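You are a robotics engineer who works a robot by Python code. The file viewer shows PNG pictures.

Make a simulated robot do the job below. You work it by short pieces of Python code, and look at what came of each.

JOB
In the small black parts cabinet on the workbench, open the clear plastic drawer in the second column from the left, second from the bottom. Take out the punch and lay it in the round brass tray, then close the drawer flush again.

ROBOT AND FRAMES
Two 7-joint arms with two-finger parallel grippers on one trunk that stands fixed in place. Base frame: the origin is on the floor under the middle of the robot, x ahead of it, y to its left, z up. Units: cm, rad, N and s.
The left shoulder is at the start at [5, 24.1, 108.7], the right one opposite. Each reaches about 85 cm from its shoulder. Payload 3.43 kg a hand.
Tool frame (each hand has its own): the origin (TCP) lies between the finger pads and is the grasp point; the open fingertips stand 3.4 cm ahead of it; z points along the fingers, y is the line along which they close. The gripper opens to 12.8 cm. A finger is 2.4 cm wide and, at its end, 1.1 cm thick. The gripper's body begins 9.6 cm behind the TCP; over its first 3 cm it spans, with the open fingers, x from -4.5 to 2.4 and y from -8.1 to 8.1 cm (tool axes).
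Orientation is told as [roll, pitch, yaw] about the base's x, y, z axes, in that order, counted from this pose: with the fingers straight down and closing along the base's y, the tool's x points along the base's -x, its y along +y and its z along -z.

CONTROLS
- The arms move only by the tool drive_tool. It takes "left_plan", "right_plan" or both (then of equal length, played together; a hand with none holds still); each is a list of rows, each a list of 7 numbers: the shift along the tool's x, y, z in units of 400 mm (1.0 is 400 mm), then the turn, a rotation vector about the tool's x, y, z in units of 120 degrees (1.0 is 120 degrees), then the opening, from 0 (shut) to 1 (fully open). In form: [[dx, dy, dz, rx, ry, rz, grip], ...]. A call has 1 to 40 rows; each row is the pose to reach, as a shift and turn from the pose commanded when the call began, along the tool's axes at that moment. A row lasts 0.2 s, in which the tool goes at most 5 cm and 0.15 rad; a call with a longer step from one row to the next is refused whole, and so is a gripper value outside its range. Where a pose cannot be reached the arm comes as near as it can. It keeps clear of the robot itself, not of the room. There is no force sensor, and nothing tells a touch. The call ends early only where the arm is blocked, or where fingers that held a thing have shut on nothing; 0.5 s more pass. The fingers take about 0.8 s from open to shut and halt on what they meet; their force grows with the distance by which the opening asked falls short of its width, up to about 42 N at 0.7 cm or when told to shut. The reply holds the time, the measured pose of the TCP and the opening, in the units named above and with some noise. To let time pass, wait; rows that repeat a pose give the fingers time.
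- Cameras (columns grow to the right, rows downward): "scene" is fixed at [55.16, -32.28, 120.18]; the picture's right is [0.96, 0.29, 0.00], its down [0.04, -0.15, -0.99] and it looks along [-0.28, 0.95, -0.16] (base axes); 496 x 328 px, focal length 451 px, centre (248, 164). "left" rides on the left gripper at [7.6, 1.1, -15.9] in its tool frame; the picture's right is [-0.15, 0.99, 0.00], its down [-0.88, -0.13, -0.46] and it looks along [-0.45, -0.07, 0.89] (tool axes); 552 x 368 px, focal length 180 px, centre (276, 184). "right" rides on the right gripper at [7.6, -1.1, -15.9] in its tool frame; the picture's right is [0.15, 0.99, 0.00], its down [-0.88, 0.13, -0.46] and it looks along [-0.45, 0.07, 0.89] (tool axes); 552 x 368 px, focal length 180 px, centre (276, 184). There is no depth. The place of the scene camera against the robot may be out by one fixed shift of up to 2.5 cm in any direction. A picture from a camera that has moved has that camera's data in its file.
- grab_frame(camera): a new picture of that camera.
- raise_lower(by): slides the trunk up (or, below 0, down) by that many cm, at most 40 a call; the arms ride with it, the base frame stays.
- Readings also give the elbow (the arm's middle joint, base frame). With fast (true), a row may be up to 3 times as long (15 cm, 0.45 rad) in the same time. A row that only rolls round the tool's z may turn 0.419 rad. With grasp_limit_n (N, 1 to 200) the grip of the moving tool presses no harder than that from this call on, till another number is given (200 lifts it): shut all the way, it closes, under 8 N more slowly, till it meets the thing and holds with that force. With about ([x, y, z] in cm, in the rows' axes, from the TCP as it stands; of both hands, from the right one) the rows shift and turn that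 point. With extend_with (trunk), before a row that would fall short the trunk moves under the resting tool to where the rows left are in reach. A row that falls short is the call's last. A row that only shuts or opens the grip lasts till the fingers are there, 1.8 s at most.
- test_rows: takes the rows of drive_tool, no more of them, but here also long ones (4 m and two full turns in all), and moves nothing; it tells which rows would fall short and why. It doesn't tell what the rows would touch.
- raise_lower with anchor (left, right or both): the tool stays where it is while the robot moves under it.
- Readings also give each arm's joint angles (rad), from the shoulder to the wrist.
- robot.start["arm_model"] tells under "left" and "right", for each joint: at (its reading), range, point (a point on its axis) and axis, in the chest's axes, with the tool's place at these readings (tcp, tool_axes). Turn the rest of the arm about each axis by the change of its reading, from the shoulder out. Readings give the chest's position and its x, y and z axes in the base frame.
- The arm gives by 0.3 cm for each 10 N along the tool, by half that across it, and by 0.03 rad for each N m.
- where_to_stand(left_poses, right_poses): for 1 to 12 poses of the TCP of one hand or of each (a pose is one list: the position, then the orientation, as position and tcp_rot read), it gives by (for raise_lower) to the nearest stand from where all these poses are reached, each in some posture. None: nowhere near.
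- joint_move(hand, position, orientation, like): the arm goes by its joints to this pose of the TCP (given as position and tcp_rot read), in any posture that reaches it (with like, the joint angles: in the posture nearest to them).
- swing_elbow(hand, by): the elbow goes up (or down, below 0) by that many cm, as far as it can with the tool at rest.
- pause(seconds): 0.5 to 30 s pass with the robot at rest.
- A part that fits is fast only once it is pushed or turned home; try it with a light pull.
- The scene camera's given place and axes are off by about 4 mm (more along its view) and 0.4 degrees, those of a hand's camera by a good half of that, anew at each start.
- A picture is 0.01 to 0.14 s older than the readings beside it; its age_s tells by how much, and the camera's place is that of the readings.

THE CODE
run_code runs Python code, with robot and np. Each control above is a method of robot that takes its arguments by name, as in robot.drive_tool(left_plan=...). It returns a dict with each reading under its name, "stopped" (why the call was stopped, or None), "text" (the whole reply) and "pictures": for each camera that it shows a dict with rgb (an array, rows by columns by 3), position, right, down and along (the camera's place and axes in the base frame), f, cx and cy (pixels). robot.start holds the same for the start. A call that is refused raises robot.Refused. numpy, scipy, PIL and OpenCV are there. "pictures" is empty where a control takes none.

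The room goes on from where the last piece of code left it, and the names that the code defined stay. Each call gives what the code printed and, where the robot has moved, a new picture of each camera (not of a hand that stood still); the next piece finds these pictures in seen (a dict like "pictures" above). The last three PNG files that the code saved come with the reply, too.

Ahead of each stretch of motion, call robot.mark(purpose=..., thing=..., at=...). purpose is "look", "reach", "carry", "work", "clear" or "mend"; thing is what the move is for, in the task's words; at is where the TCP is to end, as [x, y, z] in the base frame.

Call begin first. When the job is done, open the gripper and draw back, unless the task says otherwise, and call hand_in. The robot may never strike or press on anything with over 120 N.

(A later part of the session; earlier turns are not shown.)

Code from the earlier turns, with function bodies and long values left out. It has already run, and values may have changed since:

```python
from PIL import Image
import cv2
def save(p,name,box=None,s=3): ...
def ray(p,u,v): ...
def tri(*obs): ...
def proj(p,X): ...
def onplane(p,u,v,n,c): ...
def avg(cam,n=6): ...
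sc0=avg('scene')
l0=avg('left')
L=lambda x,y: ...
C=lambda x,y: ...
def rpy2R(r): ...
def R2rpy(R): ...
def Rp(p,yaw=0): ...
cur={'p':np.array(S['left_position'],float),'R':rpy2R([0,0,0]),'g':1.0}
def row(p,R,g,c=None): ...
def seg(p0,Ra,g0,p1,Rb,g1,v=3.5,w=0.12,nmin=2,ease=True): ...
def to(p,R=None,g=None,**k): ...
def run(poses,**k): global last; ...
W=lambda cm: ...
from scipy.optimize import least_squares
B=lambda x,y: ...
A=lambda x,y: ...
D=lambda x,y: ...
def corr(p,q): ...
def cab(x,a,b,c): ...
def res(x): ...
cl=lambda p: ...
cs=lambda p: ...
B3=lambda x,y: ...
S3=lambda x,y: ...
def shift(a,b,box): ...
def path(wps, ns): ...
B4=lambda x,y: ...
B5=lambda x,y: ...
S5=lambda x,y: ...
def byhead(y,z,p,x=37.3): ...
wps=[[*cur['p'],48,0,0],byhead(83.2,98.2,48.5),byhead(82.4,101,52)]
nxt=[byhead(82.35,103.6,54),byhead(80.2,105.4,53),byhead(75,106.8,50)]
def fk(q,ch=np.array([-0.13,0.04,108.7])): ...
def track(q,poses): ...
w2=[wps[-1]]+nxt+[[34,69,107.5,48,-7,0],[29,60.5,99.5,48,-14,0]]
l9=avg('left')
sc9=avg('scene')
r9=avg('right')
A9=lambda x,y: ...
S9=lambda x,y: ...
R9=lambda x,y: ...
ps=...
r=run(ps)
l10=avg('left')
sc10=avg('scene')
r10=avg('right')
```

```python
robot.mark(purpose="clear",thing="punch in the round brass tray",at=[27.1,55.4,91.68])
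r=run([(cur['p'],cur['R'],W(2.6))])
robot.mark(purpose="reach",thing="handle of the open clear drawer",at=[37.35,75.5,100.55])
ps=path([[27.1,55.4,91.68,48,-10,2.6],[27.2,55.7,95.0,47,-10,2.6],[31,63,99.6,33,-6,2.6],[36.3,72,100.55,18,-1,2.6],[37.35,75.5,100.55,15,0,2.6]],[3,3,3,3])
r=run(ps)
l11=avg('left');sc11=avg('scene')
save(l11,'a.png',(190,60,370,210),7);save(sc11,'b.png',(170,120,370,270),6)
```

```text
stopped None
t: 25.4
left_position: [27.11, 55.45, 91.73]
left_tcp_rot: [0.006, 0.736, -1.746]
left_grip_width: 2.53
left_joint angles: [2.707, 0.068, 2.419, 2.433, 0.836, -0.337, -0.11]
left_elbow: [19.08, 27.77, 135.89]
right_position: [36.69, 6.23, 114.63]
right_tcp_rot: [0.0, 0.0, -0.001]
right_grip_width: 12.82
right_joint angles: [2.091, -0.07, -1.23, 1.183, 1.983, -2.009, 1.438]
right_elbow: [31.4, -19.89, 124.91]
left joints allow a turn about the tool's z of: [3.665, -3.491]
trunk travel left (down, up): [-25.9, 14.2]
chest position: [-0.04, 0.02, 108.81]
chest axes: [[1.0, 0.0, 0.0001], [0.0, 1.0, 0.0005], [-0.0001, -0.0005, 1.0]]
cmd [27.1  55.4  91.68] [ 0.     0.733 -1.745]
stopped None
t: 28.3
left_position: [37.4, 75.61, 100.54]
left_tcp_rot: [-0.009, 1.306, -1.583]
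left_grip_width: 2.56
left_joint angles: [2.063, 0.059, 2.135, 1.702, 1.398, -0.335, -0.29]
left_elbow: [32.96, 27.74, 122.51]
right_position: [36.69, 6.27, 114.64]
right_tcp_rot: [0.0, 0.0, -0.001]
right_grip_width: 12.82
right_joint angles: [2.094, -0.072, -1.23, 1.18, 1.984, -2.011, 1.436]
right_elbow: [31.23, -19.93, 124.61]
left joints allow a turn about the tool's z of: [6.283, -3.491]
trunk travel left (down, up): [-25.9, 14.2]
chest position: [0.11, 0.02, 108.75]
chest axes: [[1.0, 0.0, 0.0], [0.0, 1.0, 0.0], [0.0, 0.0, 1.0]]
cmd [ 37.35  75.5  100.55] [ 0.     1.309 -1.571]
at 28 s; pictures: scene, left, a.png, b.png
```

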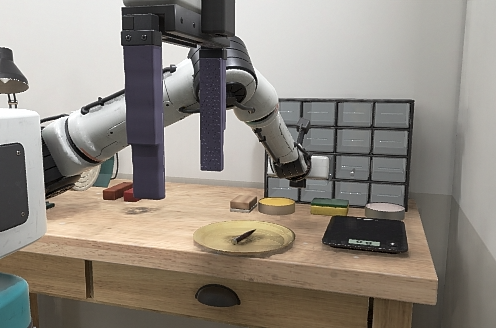

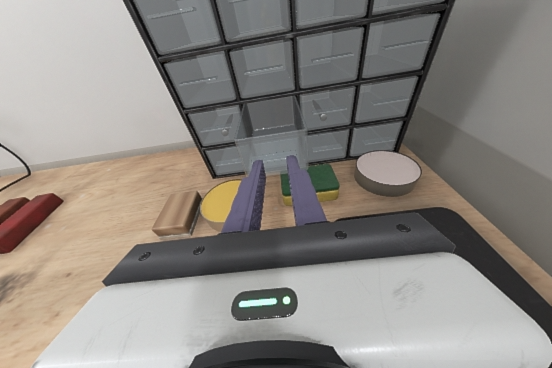

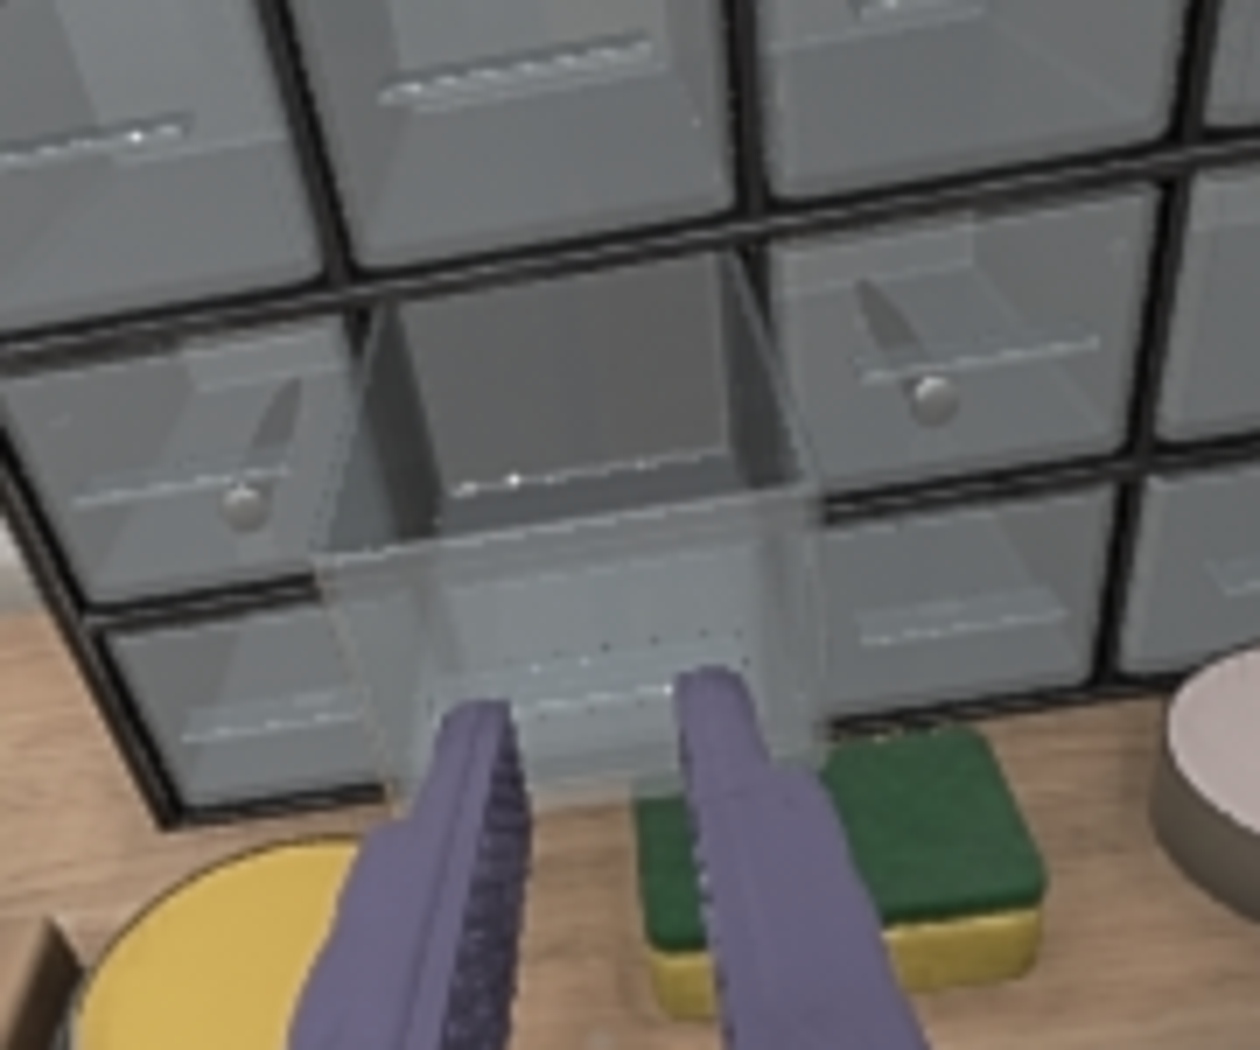

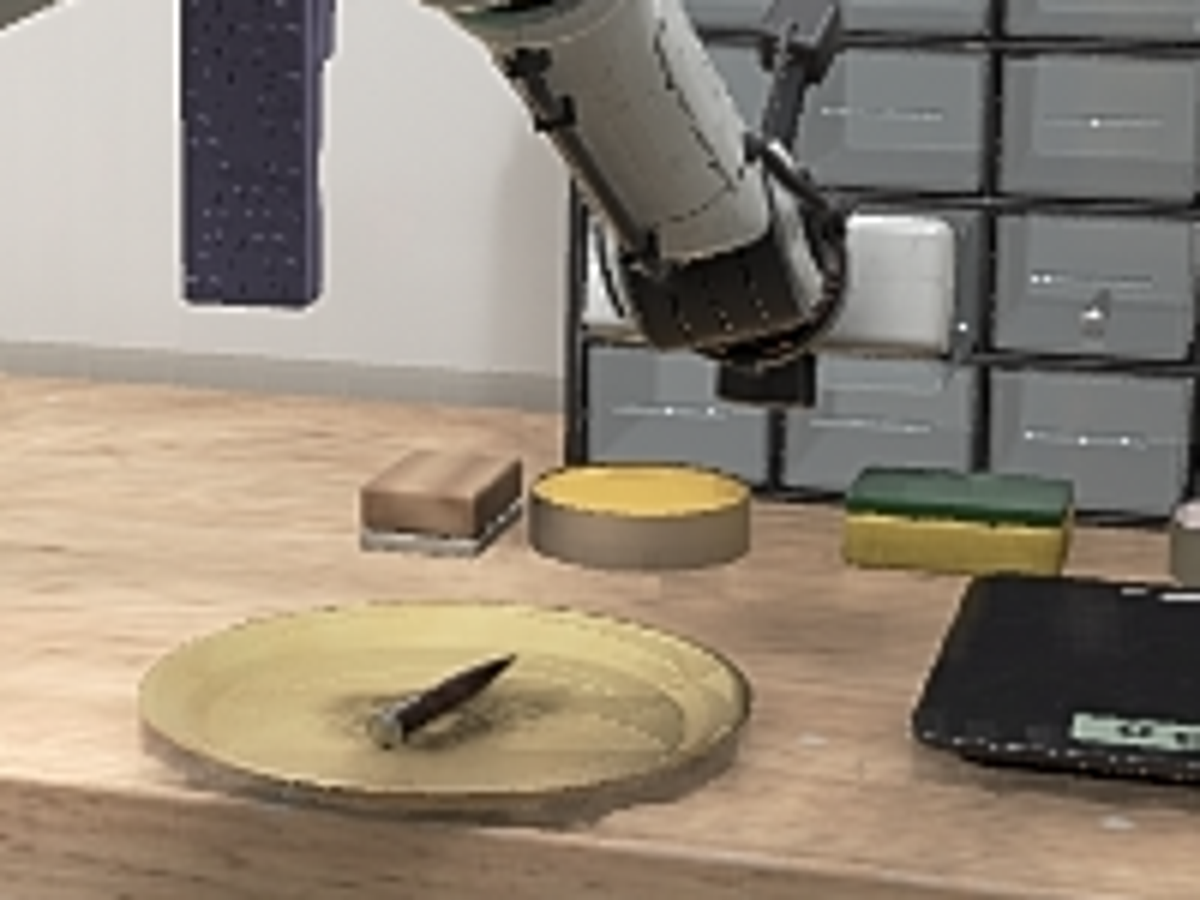

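```python
robot.mark(purpose="work",thing="clear drawer: push it shut, flush",at=[37.25,88.45,100.55])
ps=path([[37.35,75.5,100.55,15,0,2.6],[37.28,77.4,100.55,15,0,2.6],[37.25,87.3,100.55,15,0,2.6],[37.25,88.45,100.55,15,0,2.6]],[3,8,4])
r=run(ps)
l12=avg('left');sc12=avg('scene')
save(l12,'a.png',(130,60,450,230),4.5);save(sc12,'b.png',(230,80,430,230),6)
print('cabinet shift px',shift(sc0,sc12,(345,92,420,195)))
```

```text
stopped None
t: 31.6
left_position: [37.05, 88.27, 100.56]
left_tcp_rot: [-0.01, 1.302, -1.582]
left_grip_width: 2.56
left_joint angles: [2.014, 0.454, 2.133, 1.211, 1.639, -0.291, -0.714]
left_elbow: [30.11, 39.21, 119.53]
right_position: [36.64, 6.16, 114.51]
right_tcp_rot: [0.002, 0.0, -0.001]
right_grip_width: 12.82
right_joint angles: [2.093, -0.07, -1.23, 1.182, 1.983, -2.011, 1.438]
right_elbow: [31.58, -19.89, 124.74]
left joints allow a turn about the tool's z of: [2.269, -4.538]
trunk travel left (down, up): [-25.9, 14.2]
chest position: [-0.09, -0.04, 108.67]
chest axes: [[1.0, 0.0, 0.0004], [0.0, 1.0, 0.001], [-0.0004, -0.001, 1.0]]
cmd [ 37.25  88.45 100.55] [ 0.     1.309 -1.571]
cabinet shift px [-0.00215101  0.0030795 ]
at 32 s; pictures: scene, left, a.png, b.png
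```

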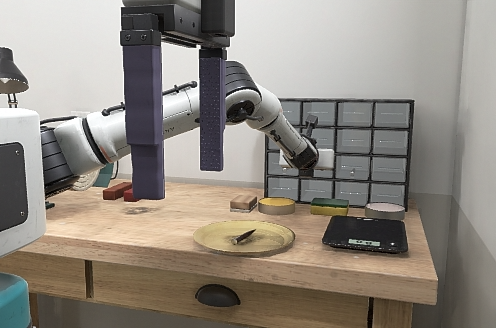

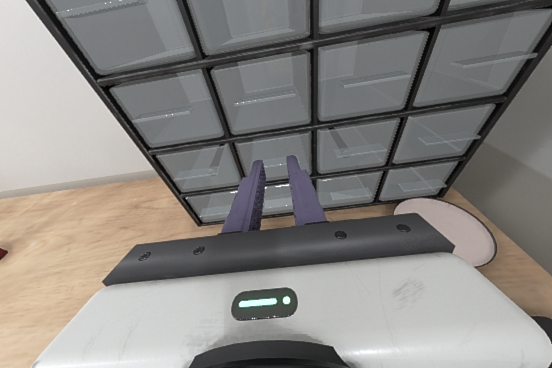

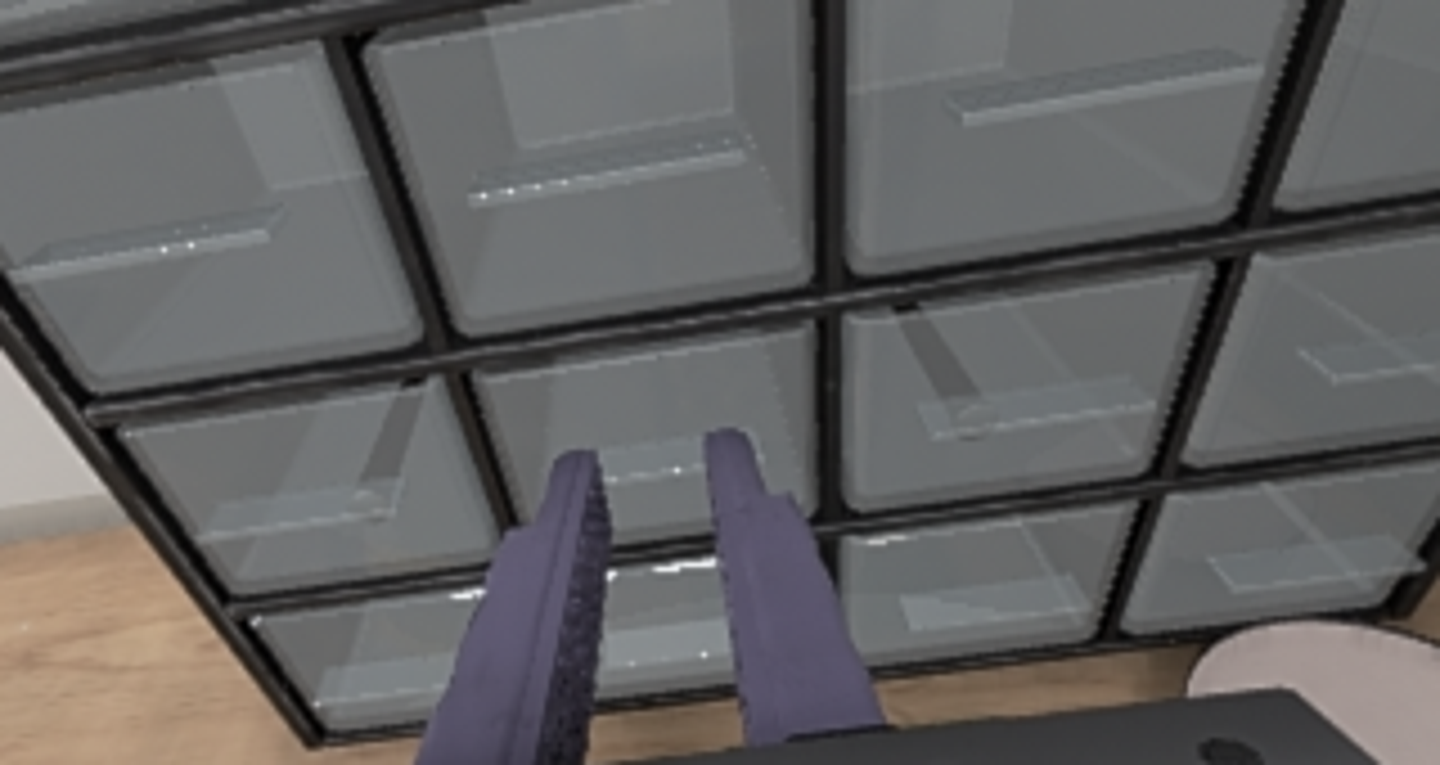

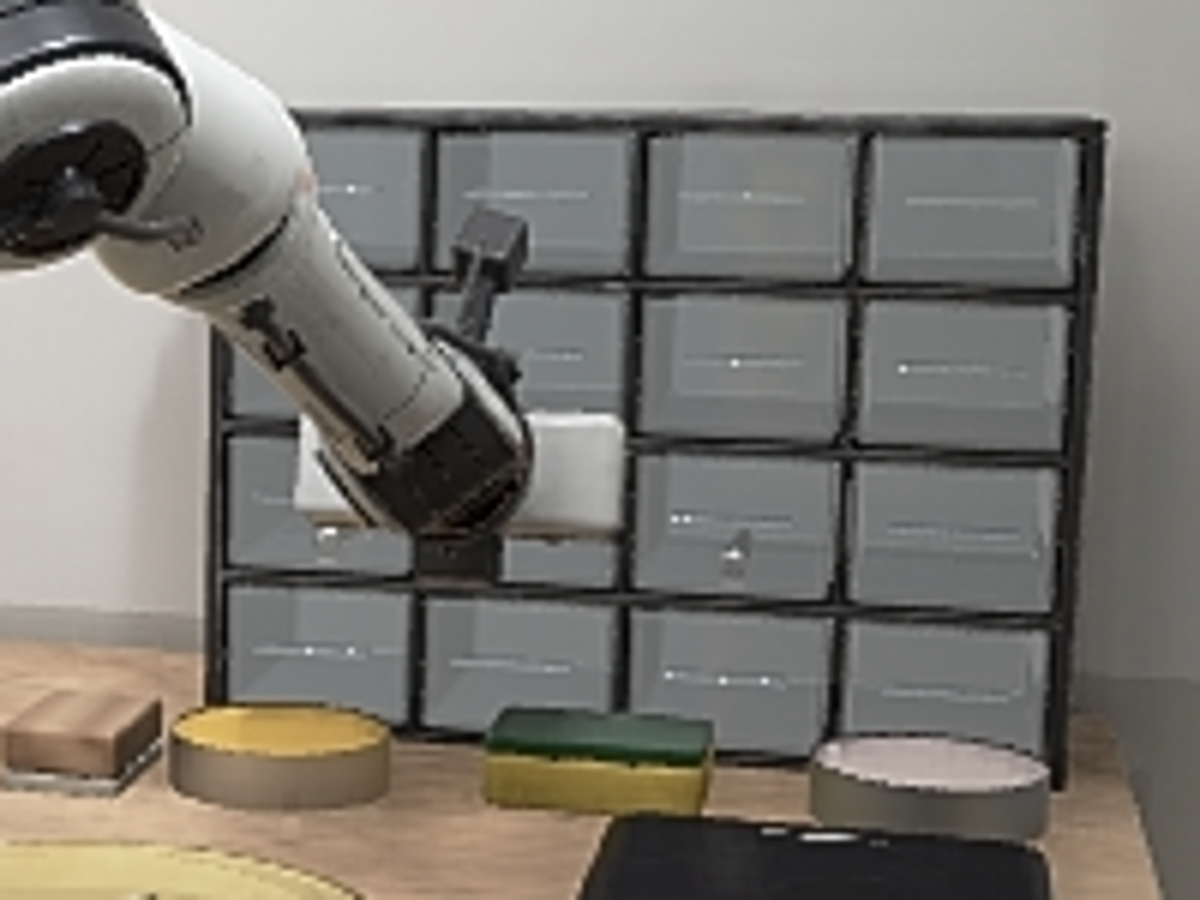

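```python
robot.mark(purpose="clear",thing="clear drawer",at=[37.3,77,107])
ps=path([[37.25,88.45,100.55,15,0,2.6],[37.25,86,100.9,15,0,2.6],[37.3,77,107,22,0,12.8]],[3,5])
r=run(ps)
l13=avg('left');sc13=avg('scene')
save(l13,'a.png',(150,90,430,230),5);save(sc13,'b.png',(180,80,450,280),5)
# front-plane rectified view for flushness
p=cl(l13);xs=np.arange(21,63,0.03);zs=np.arange(111,87,-0.03)
G=np.stack(np.broadcast_arrays(xs[None,:],93.1,zs[:,None]),-1)-p['position'];Z=G@p['along']
im=cv2.remap(np.float32(p['rgb']),np.float32(p['cx']+p['f']*(G@p['right'])/Z-.5),np.float32(p['cy']+p['f']*(G@p['down'])/Z-.5),cv2.INTER_CUBIC)
Image.fromarray(np.uint8(np.clip(im*1.4,0,255))).save('c.png')
print('cabinet',shift(sc0,sc13,(345,92,420,195)),'items',shift(sc0,sc13,(225,196,410,218)))
```

```text
stopped None
t: 33.6
left_position: [37.19, 77.0, 107.03]
left_tcp_rot: [-0.004, 1.184, -1.582]
left_grip_width: 12.8
left_joint angles: [2.389, 0.168, 2.192, 1.606, 1.799, -0.363, -1.031]
left_elbow: [26.16, 30.83, 130.29]
right_position: [36.76, 6.29, 114.55]
right_tcp_rot: [0.0, 0.0, -0.001]
right_grip_width: 12.82
right_joint angles: [2.093, -0.072, -1.23, 1.182, 1.984, -2.011, 1.438]
right_elbow: [31.58, -19.89, 124.74]
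left joints allow a turn about the tool's z of: [1.92, -4.712]
trunk travel left (down, up): [-25.9, 14.2]
chest position: [-0.06, 0.1, 108.73]
chest axes: [[1.0, 0.0, -0.0003], [0.0, 1.0, -0.0003], [0.0003, 0.0003, 1.0]]
cmd [ 37.3  77.  107. ] [ 0.     1.187 -1.571]
cabinet [-0.00542926  0.02978654] items [0.08856262 0.0942691 ]
at 34 s; pictures: scene, left, a.png, b.png, c.png
```

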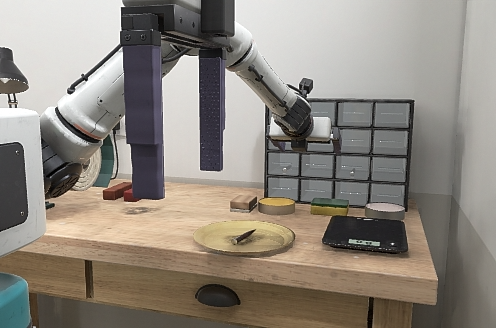

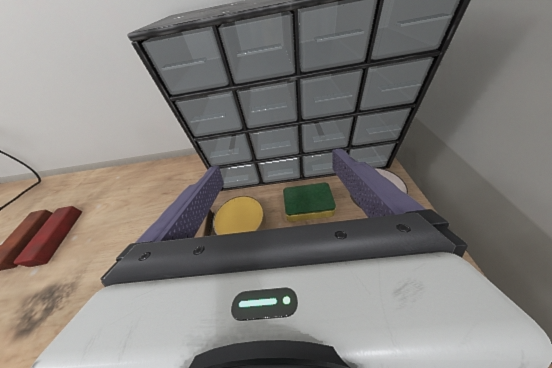

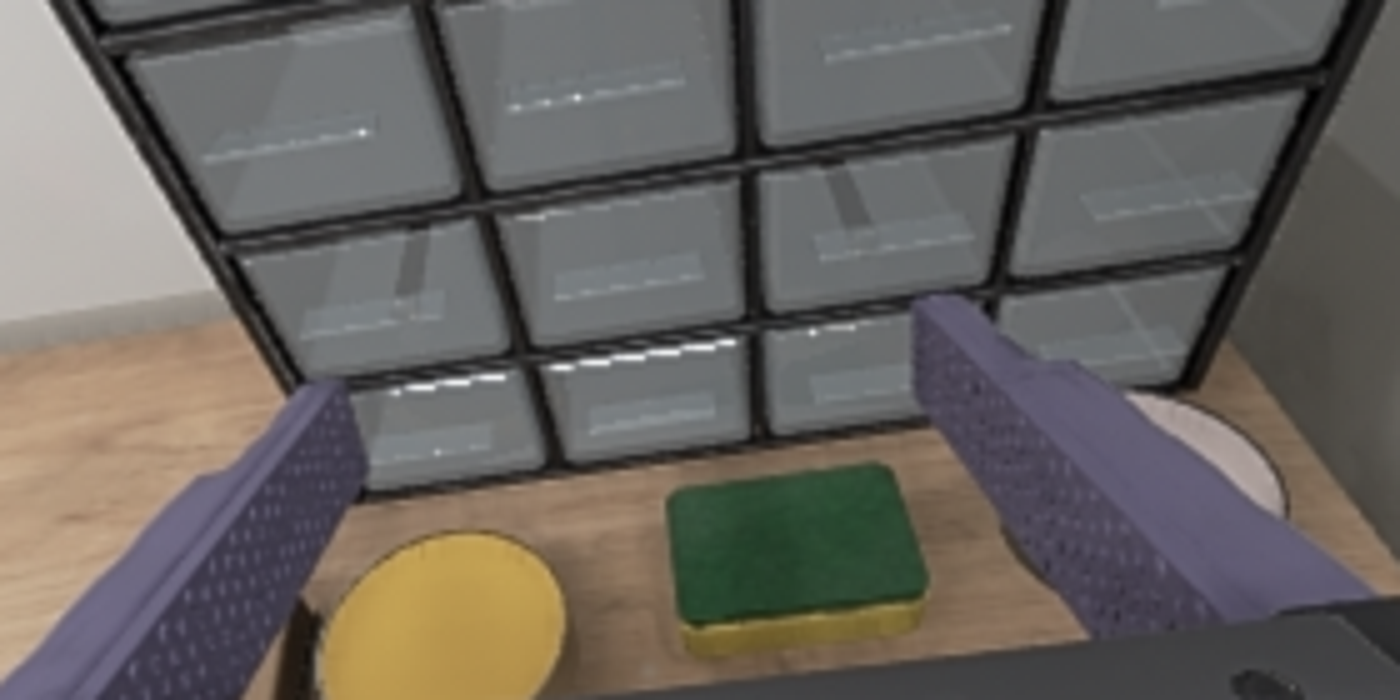

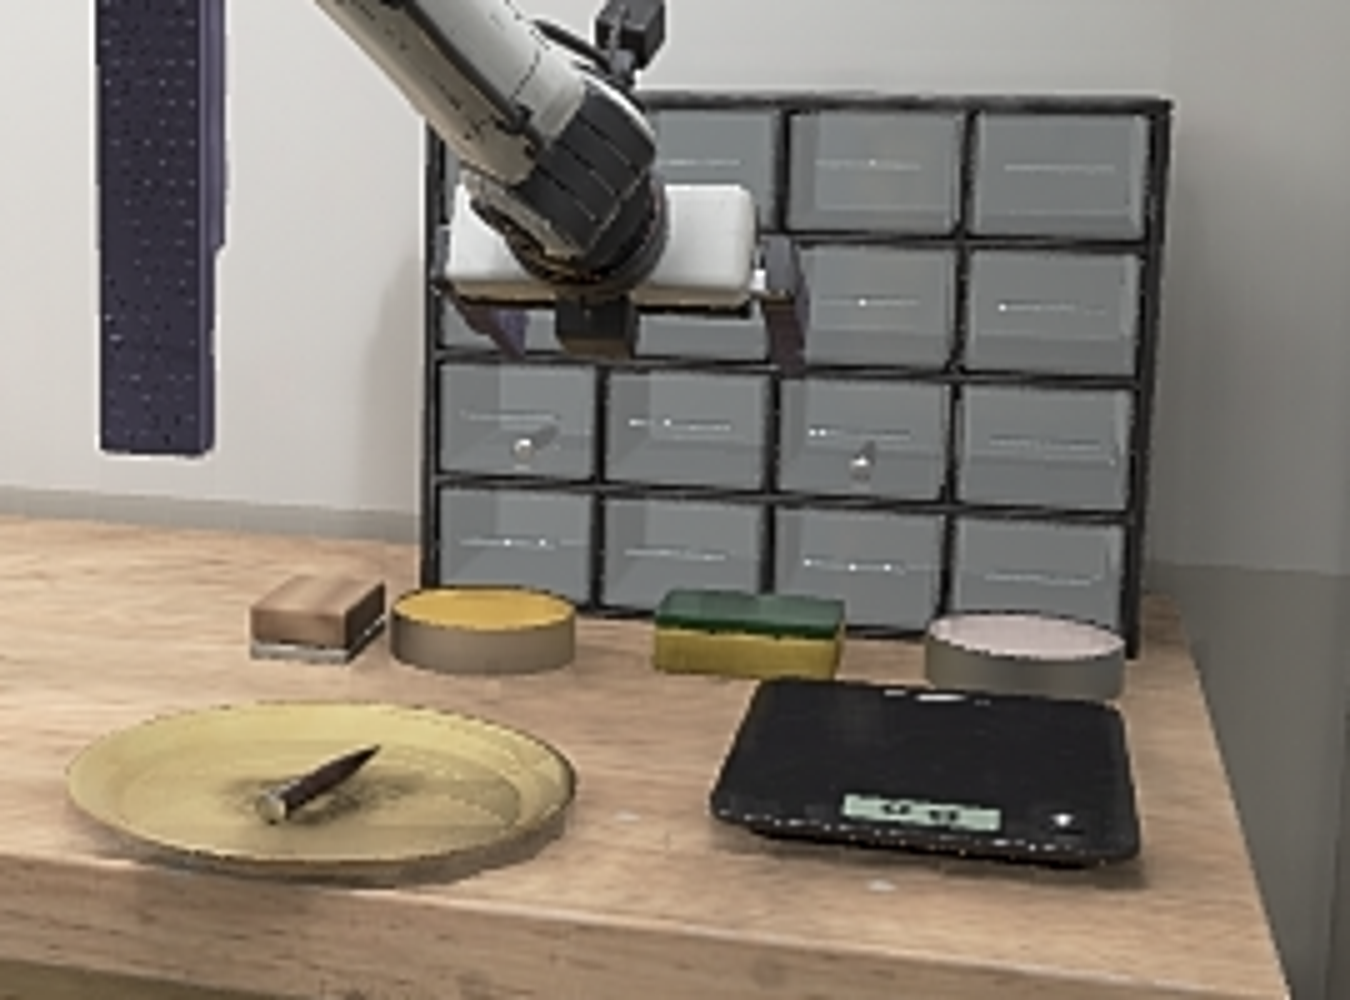

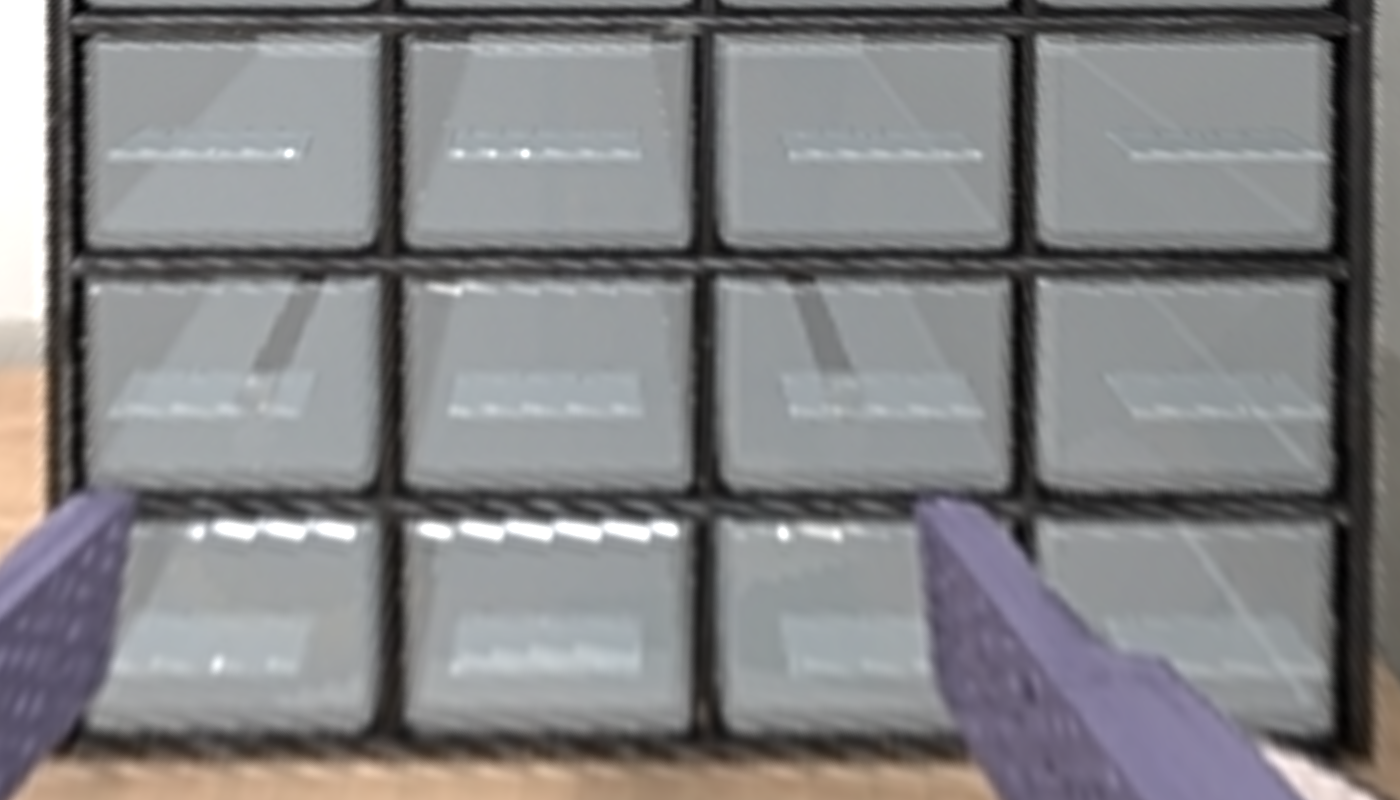

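Request:
hand_in()

```text
Handed in.
```

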